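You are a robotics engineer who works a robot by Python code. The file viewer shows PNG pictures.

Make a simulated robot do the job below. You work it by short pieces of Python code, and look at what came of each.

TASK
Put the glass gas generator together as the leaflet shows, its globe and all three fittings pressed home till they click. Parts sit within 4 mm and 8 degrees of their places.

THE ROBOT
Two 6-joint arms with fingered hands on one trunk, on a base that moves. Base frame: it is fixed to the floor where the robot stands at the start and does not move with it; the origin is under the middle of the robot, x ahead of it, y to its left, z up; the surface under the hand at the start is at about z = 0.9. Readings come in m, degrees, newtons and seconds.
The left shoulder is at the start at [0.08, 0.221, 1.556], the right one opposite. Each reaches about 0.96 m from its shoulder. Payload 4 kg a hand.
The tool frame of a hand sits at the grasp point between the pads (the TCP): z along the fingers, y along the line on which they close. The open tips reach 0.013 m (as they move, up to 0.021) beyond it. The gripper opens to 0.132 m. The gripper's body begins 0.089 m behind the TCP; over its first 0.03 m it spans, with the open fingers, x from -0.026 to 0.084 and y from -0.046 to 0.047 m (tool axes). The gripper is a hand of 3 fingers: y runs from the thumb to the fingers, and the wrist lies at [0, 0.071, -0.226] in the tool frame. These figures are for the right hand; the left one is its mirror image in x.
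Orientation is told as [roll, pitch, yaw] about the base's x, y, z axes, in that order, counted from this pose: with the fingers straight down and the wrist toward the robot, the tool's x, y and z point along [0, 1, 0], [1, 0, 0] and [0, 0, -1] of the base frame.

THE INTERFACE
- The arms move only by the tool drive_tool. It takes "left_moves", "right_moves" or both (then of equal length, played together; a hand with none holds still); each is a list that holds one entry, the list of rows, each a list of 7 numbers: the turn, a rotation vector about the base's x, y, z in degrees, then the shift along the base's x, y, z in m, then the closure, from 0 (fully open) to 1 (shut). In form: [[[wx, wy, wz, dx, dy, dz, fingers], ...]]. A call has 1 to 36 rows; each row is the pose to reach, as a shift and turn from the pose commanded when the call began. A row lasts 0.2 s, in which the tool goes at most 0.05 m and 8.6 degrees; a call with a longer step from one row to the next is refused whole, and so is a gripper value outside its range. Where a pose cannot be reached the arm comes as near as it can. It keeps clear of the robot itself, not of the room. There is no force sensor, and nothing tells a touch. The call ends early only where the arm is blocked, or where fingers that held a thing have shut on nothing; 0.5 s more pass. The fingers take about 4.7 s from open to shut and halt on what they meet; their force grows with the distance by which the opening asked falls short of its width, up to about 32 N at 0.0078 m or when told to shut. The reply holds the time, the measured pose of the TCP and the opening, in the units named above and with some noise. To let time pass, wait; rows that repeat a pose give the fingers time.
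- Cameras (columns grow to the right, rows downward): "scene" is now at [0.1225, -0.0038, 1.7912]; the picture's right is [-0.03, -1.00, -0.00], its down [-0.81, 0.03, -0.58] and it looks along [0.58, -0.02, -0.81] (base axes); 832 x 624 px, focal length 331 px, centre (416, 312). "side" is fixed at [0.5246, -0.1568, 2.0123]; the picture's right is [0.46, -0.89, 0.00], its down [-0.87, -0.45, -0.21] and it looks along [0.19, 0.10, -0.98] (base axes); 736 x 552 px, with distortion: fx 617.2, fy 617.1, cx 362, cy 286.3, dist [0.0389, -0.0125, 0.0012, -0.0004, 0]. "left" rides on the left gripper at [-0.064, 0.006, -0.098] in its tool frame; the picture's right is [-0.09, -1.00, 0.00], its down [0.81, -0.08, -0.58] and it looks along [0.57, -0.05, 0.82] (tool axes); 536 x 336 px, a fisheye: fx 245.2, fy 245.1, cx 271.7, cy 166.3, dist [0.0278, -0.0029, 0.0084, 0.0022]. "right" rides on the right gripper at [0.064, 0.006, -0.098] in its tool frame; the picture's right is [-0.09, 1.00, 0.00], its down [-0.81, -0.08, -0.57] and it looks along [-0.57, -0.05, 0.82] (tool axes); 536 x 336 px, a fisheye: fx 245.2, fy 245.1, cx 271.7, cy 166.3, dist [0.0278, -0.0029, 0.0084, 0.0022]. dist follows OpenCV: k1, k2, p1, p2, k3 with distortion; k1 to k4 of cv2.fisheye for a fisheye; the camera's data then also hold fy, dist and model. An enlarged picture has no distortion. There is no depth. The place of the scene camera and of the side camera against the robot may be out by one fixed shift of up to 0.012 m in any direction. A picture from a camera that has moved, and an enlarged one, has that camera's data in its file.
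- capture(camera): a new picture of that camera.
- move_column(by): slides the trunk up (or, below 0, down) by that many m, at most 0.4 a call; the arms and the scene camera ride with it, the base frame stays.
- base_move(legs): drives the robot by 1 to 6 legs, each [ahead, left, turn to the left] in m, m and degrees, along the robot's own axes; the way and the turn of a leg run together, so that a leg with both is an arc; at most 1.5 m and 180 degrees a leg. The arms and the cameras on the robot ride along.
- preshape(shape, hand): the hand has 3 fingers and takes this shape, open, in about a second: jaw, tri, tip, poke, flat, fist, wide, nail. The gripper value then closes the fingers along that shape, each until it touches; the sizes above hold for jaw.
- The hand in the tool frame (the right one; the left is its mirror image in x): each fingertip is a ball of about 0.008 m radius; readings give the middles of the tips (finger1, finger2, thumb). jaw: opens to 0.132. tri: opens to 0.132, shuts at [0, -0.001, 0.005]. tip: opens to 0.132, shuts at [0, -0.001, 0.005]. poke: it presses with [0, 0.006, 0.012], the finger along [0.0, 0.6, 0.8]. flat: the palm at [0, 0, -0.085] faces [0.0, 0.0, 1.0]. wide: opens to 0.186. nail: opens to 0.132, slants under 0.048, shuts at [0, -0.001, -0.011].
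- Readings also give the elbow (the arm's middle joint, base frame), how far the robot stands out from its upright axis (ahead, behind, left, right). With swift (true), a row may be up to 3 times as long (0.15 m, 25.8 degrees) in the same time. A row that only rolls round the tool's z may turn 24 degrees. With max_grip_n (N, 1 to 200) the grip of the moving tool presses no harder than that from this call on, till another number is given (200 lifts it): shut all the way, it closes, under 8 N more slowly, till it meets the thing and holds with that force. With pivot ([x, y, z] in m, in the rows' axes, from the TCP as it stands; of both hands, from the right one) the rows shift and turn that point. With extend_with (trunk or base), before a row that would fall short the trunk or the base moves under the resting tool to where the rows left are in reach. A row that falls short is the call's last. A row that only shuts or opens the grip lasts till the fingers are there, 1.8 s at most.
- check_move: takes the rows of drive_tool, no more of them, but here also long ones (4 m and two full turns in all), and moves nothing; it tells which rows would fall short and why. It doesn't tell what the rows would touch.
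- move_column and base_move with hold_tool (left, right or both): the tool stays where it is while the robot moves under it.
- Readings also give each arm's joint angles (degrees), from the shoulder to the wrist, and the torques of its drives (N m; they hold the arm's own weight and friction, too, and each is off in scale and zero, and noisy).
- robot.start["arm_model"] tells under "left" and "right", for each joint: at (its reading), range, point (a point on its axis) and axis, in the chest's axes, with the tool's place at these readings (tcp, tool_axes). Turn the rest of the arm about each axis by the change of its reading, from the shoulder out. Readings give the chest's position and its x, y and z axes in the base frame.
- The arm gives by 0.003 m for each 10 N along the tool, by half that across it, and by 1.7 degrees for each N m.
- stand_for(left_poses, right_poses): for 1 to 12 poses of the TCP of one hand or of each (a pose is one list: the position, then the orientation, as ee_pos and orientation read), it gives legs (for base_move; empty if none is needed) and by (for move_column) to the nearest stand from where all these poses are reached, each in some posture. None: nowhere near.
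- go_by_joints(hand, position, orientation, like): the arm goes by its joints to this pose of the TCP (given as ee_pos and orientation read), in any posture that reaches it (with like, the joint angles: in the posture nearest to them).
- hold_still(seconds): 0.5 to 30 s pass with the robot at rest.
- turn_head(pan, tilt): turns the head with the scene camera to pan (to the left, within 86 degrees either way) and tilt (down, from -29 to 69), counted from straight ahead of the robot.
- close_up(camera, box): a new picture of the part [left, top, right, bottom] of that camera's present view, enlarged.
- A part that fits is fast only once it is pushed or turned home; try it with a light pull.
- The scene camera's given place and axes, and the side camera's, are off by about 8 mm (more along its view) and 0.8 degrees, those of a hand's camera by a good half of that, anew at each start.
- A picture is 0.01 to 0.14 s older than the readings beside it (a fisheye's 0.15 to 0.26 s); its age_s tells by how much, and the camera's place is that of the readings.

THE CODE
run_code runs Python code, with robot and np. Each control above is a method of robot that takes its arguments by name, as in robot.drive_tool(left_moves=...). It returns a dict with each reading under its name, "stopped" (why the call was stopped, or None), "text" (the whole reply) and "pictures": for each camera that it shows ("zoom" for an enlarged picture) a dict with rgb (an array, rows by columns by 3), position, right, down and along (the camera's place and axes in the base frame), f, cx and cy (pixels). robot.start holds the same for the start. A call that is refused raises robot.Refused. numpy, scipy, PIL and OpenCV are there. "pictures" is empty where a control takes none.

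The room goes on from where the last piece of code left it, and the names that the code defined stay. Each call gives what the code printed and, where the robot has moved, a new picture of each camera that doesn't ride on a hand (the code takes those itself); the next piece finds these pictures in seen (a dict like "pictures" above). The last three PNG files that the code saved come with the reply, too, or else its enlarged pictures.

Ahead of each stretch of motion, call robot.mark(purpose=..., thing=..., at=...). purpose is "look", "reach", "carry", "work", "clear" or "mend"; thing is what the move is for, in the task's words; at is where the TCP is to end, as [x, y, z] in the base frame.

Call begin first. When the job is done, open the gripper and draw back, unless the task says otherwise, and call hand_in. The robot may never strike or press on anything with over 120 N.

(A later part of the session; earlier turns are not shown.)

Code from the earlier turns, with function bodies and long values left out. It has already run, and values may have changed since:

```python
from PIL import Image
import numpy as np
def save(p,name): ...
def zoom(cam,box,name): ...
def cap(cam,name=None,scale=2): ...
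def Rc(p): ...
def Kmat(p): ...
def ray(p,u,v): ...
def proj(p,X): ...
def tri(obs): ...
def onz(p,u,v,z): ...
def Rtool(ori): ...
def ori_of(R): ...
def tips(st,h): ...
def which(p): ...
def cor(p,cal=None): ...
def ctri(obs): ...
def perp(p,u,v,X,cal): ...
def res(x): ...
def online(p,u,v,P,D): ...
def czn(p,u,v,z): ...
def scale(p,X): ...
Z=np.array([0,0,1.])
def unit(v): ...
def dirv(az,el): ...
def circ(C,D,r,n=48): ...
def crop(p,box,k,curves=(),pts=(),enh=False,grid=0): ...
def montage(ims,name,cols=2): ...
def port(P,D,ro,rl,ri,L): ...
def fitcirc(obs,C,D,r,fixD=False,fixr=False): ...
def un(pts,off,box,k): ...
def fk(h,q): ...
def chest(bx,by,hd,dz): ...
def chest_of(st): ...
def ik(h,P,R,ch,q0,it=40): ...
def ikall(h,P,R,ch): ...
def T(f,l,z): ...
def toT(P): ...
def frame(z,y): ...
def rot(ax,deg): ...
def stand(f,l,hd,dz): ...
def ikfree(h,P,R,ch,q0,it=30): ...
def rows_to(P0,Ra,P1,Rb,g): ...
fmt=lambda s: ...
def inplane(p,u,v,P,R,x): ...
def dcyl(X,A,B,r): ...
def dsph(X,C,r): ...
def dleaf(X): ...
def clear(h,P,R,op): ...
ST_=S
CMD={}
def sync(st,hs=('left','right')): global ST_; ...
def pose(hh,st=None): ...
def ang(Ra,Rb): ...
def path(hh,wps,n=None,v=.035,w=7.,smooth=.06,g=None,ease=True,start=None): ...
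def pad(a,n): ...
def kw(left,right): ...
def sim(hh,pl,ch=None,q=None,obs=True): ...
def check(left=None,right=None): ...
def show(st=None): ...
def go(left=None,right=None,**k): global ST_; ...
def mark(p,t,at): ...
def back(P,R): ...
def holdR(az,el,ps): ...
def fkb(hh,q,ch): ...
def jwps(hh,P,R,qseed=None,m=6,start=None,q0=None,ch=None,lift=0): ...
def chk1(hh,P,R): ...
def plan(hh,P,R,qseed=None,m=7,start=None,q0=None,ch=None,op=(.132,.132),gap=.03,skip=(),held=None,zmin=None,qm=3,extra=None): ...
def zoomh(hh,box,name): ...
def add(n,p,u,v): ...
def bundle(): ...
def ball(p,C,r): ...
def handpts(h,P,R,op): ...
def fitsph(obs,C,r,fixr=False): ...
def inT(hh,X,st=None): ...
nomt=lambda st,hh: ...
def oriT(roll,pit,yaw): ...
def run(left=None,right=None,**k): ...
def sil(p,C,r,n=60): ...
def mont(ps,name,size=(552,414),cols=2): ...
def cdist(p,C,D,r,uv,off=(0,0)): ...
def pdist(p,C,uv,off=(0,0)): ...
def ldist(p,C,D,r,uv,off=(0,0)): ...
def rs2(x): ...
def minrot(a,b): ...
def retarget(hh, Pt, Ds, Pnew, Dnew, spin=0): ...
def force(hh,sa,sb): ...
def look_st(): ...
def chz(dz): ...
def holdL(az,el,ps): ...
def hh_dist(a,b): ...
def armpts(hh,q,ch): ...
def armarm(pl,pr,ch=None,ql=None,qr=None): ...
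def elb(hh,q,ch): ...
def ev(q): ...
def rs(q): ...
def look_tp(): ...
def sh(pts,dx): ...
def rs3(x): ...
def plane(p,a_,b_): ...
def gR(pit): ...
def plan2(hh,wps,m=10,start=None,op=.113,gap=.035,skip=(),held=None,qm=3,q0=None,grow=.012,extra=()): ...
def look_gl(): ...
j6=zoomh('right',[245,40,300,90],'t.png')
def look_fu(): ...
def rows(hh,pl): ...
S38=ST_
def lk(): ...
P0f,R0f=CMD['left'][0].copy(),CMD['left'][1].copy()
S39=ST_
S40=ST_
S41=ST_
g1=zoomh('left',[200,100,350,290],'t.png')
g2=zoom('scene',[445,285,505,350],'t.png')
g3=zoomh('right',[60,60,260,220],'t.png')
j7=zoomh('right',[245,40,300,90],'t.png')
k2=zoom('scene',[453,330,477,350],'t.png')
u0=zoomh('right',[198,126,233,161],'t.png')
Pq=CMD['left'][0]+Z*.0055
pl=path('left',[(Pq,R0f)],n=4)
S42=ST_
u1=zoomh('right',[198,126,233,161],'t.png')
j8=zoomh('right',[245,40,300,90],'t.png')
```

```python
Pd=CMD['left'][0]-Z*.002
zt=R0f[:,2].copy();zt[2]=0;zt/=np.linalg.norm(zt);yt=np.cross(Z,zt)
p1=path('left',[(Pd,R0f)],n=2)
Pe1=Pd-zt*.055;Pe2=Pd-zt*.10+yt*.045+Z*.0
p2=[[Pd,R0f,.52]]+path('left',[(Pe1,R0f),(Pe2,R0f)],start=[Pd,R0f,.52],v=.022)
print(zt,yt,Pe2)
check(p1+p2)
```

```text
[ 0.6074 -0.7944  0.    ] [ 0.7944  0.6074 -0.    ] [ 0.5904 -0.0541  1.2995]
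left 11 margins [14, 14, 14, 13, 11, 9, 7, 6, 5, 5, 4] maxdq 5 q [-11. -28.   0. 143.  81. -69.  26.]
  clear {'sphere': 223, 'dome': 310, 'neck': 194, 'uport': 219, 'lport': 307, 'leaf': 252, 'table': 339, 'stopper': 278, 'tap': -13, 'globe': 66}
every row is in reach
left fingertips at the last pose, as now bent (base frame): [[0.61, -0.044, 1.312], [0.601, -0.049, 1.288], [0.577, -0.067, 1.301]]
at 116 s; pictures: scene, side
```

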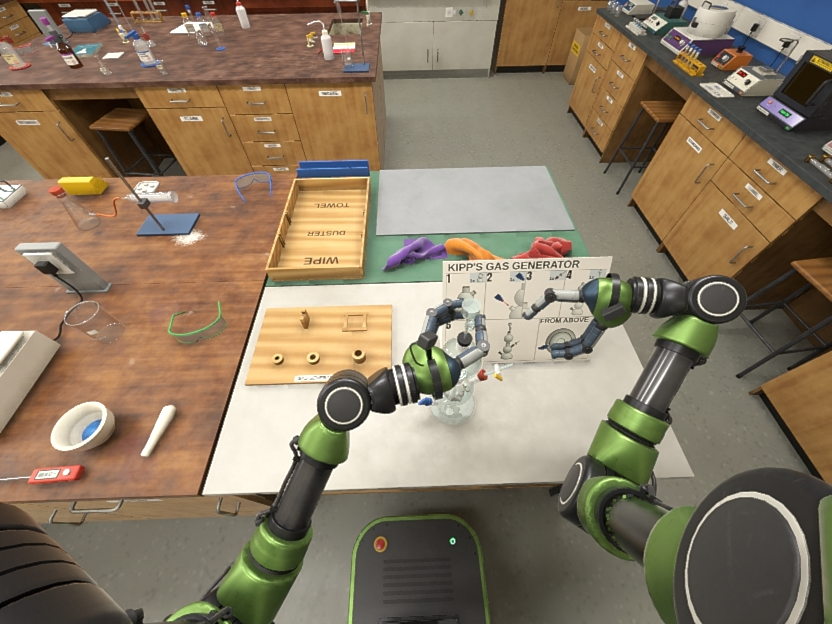

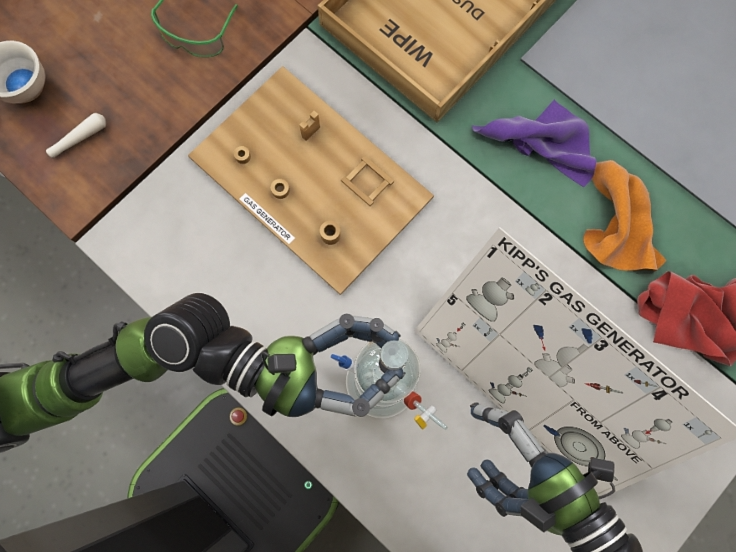

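```python
for nm,(d,e,h,yaw) in {'a':(.10,0,0,0),'b':(.10,.02,0,0),'c':(.10,0,-.02,0),'d':(.11,.01,0,-10),'e':(.11,.01,0,10),'f':(.11,0,.02,0),'g':(.12,0,-.01,-15)}.items():
    Pe2=Pd-zt*d+yt*e+Z*h;Re2=rot(Z,yaw)@R0f
    p2=path('left',[(Pe1,R0f),(Pe2,Re2)],start=[Pd,R0f,.52],v=.022)
    print(nm,end=' ');sim('left',p2,obs=False)
```

```text
a left 7 margins [13, 11, 9, 7, 5, 4, 3] maxdq 3 q [-25. -31.   0. 144.  75. -56.  28.]
b left 7 margins [13, 11, 9, 7, 5, 4, 3] maxdq 3 q [-19. -30.   0. 144.  78. -62.  27.]
c left 7 margins [13, 11, 9, 7, 6, 6, 6] maxdq 3 q [-25. -32.   0. 141.  77. -55.  23.]
d left 8 margins [13, 11, 9, 8, 6, 6, 5, 5] maxdq 7 q [-11. -27.   0. 142.  85. -78.  25.]
e left 8 margins [13, 11, 9, 7, 5, 3, 1, 1] maxdq 5 q [-35. -36.   0. 146.  63. -38.  34.]
f left 8 margins [13, 11, 9, 7, 5, 2, 0, -1] maxdq 3 q [-24. -32.   0. 148.  73. -57.  31.]
g left 8 margins [13, 11, 9, 7, 7, 7, 7, 7] maxdq 8 q [ -9. -27.   0. 140.  89. -84.  23.]
at 116 s; pictures: none, as the robot has not moved
```

```python
Pe1=Pd-zt*.05
for nm,(d,e,h,yaw) in {'a':(.075,.07,0,0),'b':(.08,.09,0,0),'c':(.08,.08,.01,-8),'d':(.09,.08,.02,-10),'e':(.085,.10,.0,-5),'f':(.07,.11,.0,0)}.items():
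    Pe2=Pd-zt*d+yt*e+Z*h;Re2=rot(Z,yaw)@R0f
    p2=path('left',[(Pe1,R0f),(Pe2,Re2)],start=[Pd,R0f,.52],v=.022)
    q=ST_['left_joint angles'];qs=[];cl=[]
    for p in p2:
        q,m=ikfree('left',p[0],p[1],chest_of(ST_),q);qs.append(round(q[1]))
        X_,r_=handpts('left',p[0],p[1],.132*(1-p[2]));cl.append(round(1000*float((np.linalg.norm((X_-Pd-zt*.003)[:,:2],axis=1)-r_-.017).min())))
    print(nm,qs,np.round(q),m,'clear of funnel',cl)
```

```text
a [-15, -18, -21, -22, -23, -23, -22, -22] [ -8. -22.   0. 139.  82. -72.  28.] 8.107069686386609 clear of funnel [15, 21, 32, 34, 34, 39, 49, 54]
b [-15, -18, -21, -22, -23, -22, -22, -21, -21] [ -3. -21.   0. 138.  84. -76.  28.] 8.893140314437147 clear of funnel [15, 21, 32, 34, 34, 39, 49, 62, 68]
c [-15, -18, -21, -22, -21, -20, -19, -17, -17] [ -1. -17.   0. 137.  88. -85.  30.] 10.387218364558947 clear of funnel [15, 20, 31, 35, 36, 41, 50, 62, 68]
d [-15, -18, -21, -22, -21, -20, -19, -17, -16] [  2. -16.   0. 138.  91. -89.  32.] 9.14549363685316 clear of funnel [15, 21, 31, 36, 40, 48, 59, 72, 78]
e [-15, -18, -21, -22, -22, -22, -21, -20, -18, -18] [  2. -18.   0. 136.  89. -85.  28.] 11.345216134126133 clear of funnel [15, 20, 30, 34, 35, 40, 49, 62, 74, 80]
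f [-15, -18, -21, -22, -22, -21, -20, -19, -18, -18] [ -1. -18.   0. 136.  85. -78.  29.] 11.390062127784546 clear of funnel [15, 20, 30, 32, 29, 33, 41, 54, 67, 73]
at 116 s; pictures: none, as the robot has not moved
```

```python
Pe2=Pd-zt*.085+yt*.10;Re2=rot(Z,-5)@R0f
mark('clear','safety funnel',Pe2)
print(run(p1+[[Pd,R0f,.5]]))
S43=ST_;print(S43['left_fingertips'])
g1=zoomh('left',[170,100,380,290],'t.png');u2=zoomh('right',[198,126,233,161],'t.png');j9=zoomh('right',[245,40,300,90],'t.png')
mont([g1,u2,j9],'t.png',None,3)
```

```text
left 3 margins [14, 14, 14] maxdq 1 q [-30. -14.   0. 133.  68. -54.  36.]
  clear {'sphere': 223, 'dome': 310, 'neck': 194, 'uport': 219, 'lport': 307, 'leaf': 251, 'table': 339, 'stopper': 278, 'tap': -13, 'globe': 66}
t 118.1 stopped None chest [0.2162, 0.0521, 1.5367] [0.2143, 0.0544, -14.7]
left [0.6154, -0.1598, 1.2992] [-90.7, 0.7, 37.4] open 0.0653 err mm [ 0.1  1.1 -0.3] q [-30.3, -14.4, 0.0, 133.5, 67.2, -53.3, 36.3] tq [-0.97, 5.05, -0.75, 5.05, 0.43, 0.38, -0.19]
right [0.5849, -0.3066, 1.2292] [-28.6, 36.8, -143.1] open 0.0738 err mm [ 1.5 -0.9  0.6] q [34.8, 12.2, 0.0, 113.6, 93.2, -109.7, 147.7] tq [1.15, 11.37, -0.88, 5.87, 0.85, 0.59, -0.01]
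True
[[-0.0123, 0.0407, 0.0057], [0.012, 0.0402, 0.0052], [0.0004, -0.0415, 0.0035]]
at 118 s; pictures: scene, side, t.png
```

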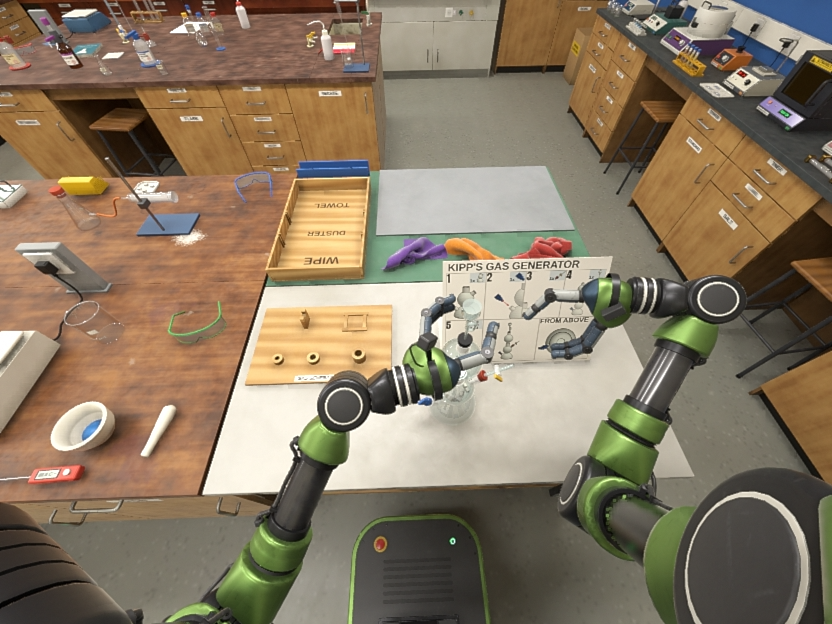

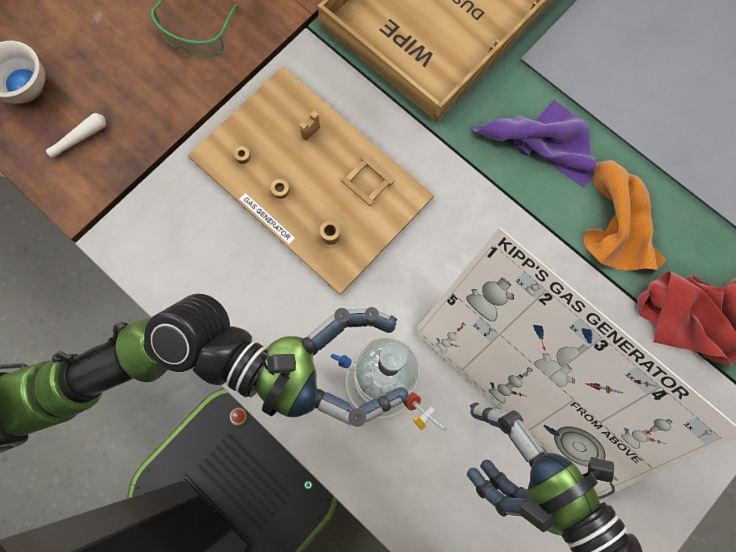

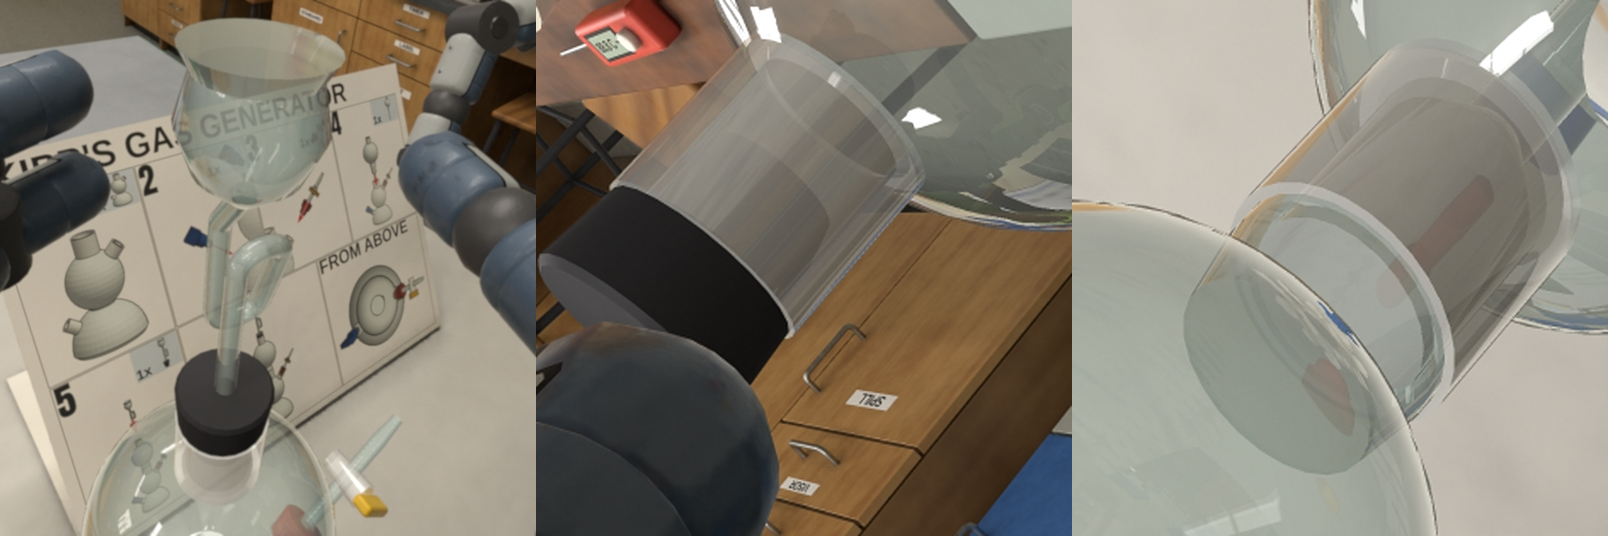

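```python
p2=path('left',[(Pe1,R0f),(Pe2,Re2)],v=.022)
print(run(p2))
S44=ST_
f1=zoom('scene',[385,290,545,430],'t.png');f2=zoom('side',[315,325,465,440],'z2.png');f3=zoom('scene',[440,255,620,365],'z3.png')
```

```text
left 10 margins [13, 11, 9, 8, 8, 9, 9, 10, 11, 11] maxdq 6 q [  2. -18.   0. 136.  89. -85.  28.]
  clear {'sphere': 226, 'dome': 312, 'neck': 196, 'uport': 228, 'lport': 307, 'leaf': 257, 'table': 339, 'stopper': 280, 'tap': 12, 'globe': 71}
t 120.6 stopped None chest [0.2164, 0.0524, 1.5367] [0.2143, 0.0544, -14.7]
left [0.6415, -0.0328, 1.2998] [-90.5, 0.8, 32.1] open 0.0653 err mm [-1.7 -0.2  0.3] q [2.4, -18.3, 0.0, 136.7, 88.8, -85.7, 28.6] tq [-0.49, 3.19, -0.56, 5.03, 0.82, 0.2, -0.21]
right [0.5852, -0.3064, 1.2291] [-28.6, 36.7, -143.1] open 0.0738 err mm [ 1.8 -0.7  0.5] q [34.7, 12.2, 0.0, 113.6, 93.2, -109.7, 147.7] tq [1.35, 11.1, -0.7, 6.27, 0.88, 0.54, 0.0]
True
at 121 s; pictures: scene, side, t.png, z2.png, z3.png
```

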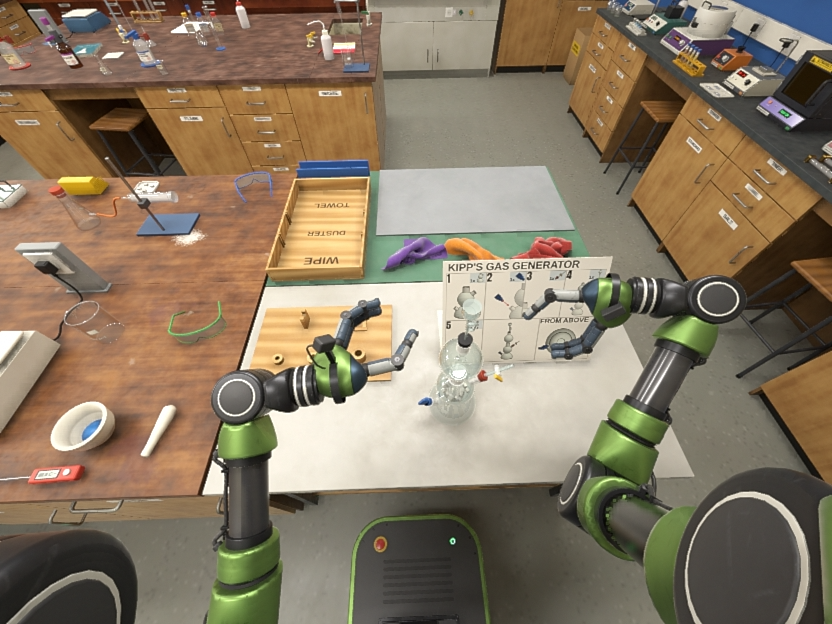

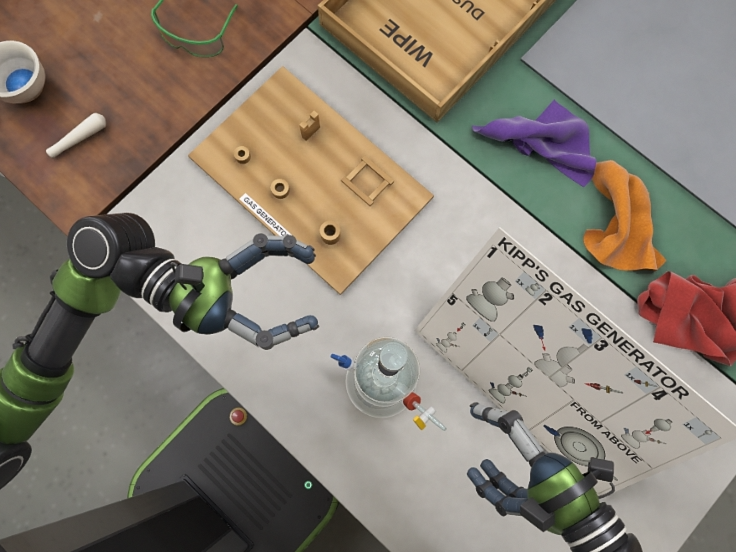

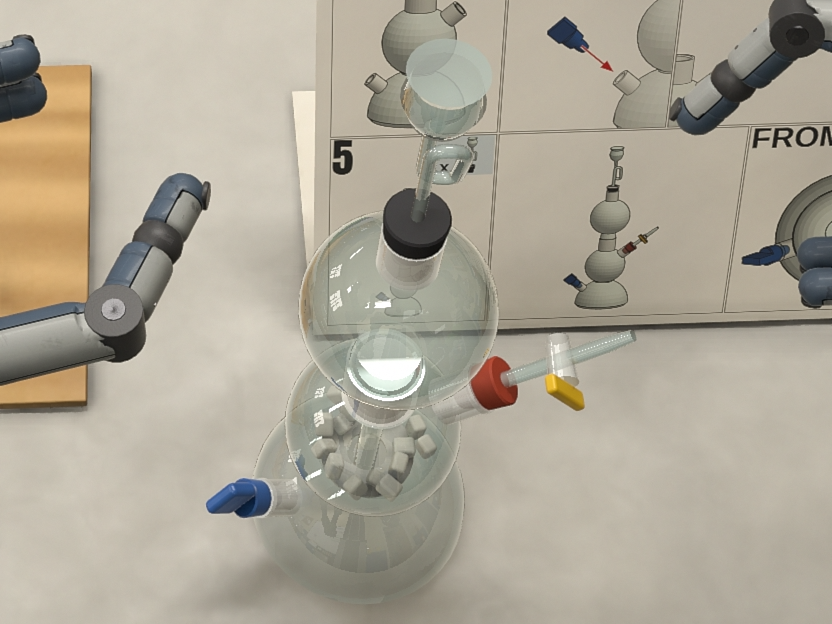

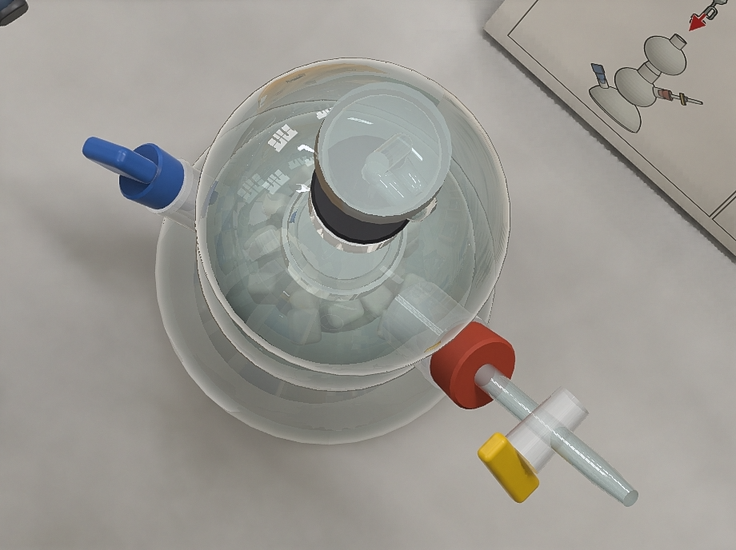

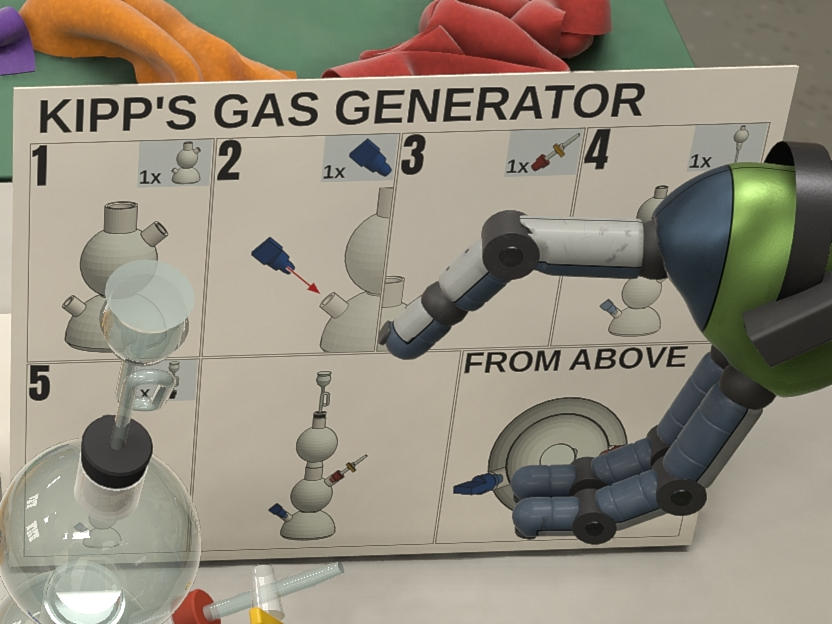

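```python
e1=zoom('scene',[414,388,446,412],'t.png');e2=zoom('scene',[465,358,517,392],'t.png');e3=zoom('side',[328,346,364,376],'t.png');e4=zoomh('right',[290,40,370,110],'t.png')
mont([e1,e2,e3,e4],'t.png',(552,414))
e5=zoom('scene',[452,316,486,346],'z2.png');e6=zoom('side',[374,342,414,379],'z2.png');mont([e5,e6],'z2.png',None)
e7=zoom('scene',[490,320,530,363],'z3.png');e8=zoomh('left',[330,170,480,330],'z3.png');mont([e7,e8],'z3.png',None)
```

```text
at 121 s; pictures: t.png, z2.png, z3.png
```

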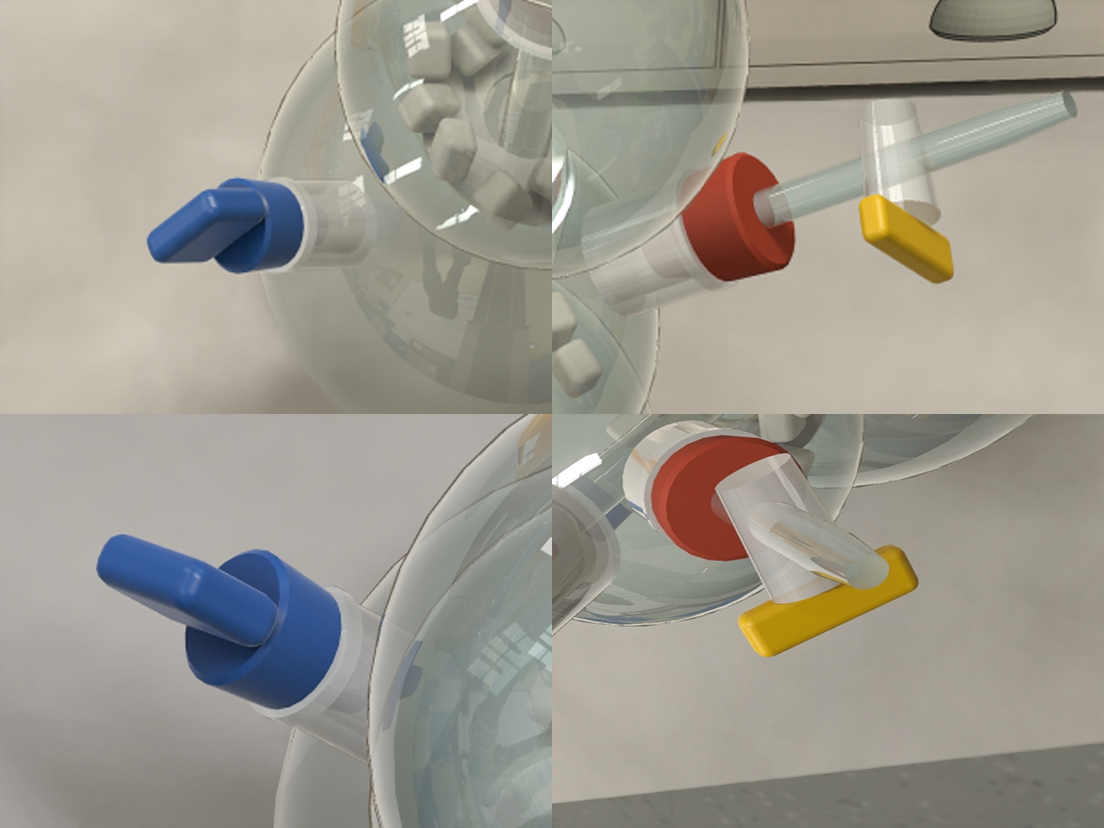

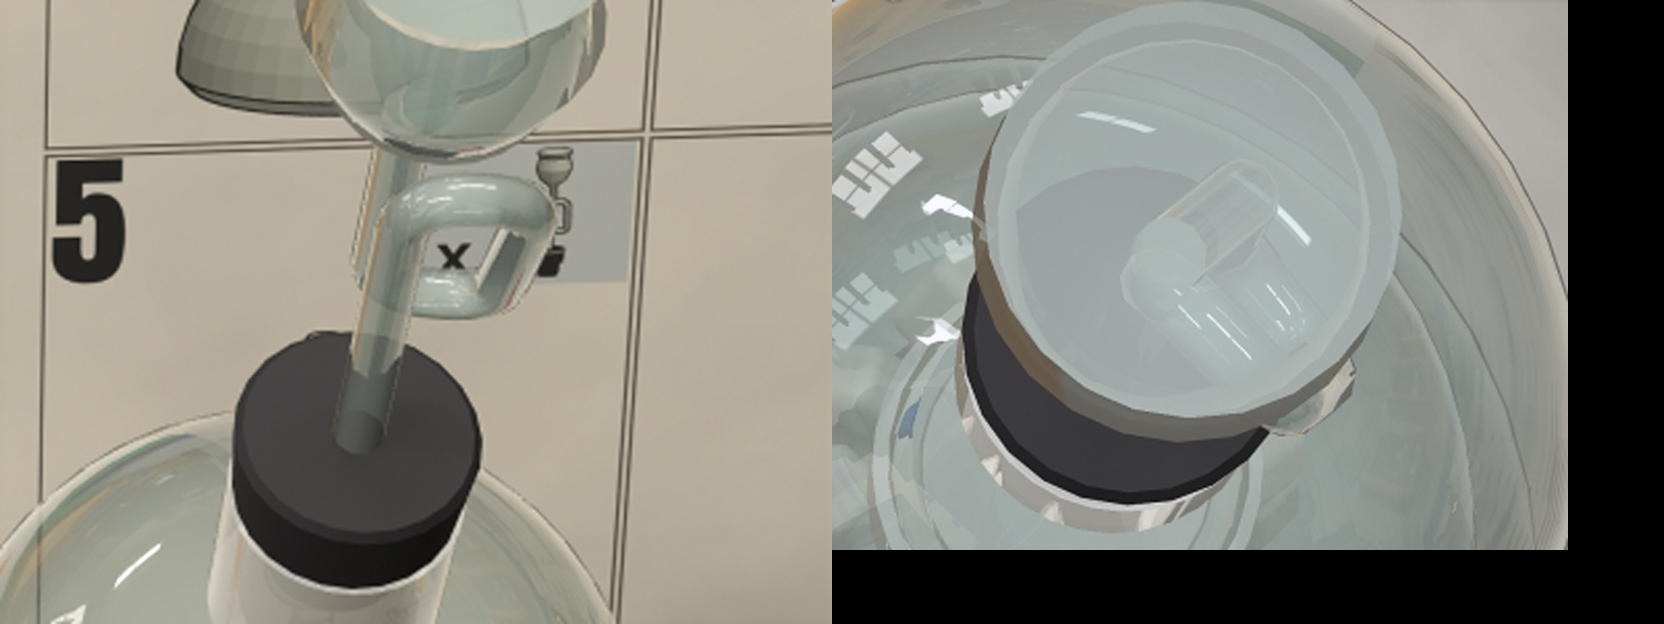

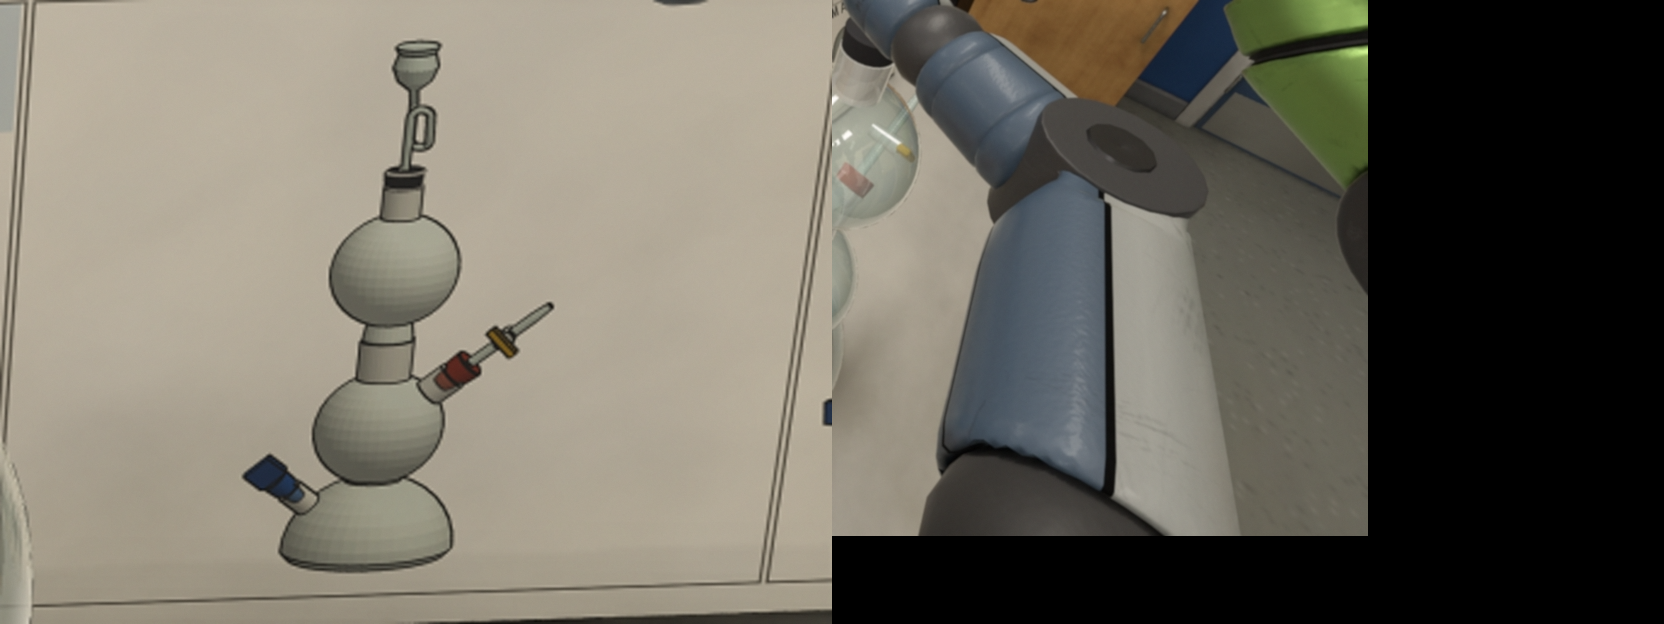

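```python
s0_=robot.start['pictures']['side']['rgb'];s1_=robot.capture(camera='side')['pictures']['side']['rgb']
d_=np.clip(np.abs(s0_.astype(float)-s1_.astype(float)*s0_.mean()/s1_.mean())*3,0,255).astype(np.uint8)
montage([Image.fromarray(s0_),Image.fromarray(d_)],'t.png',2)
bx=(325,330,445,440)
montage([Image.fromarray(s0_).crop(bx).resize((720,660),Image.LANCZOS),Image.fromarray(s1_).crop(bx).resize((720,660),Image.LANCZOS)],'z2.png',2)
```

```text
at 121 s; pictures: t.png, z2.png
```

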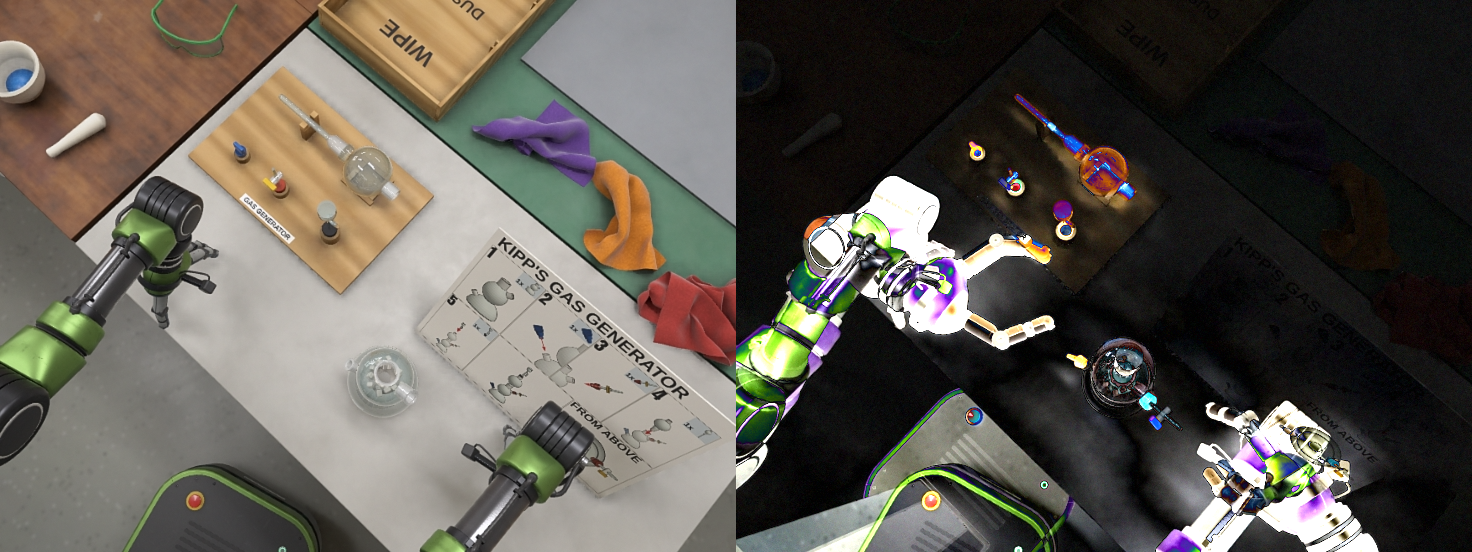

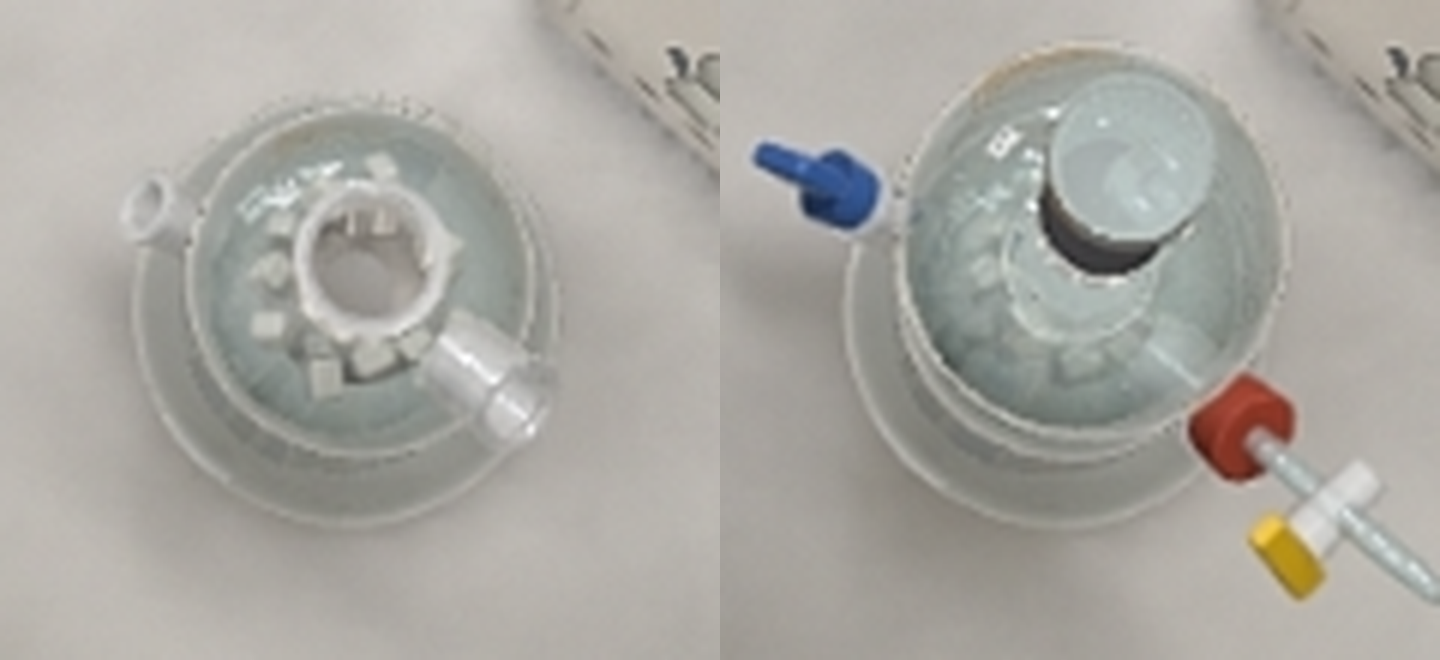

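Request:
hand_in()

```text
Handed in.
```

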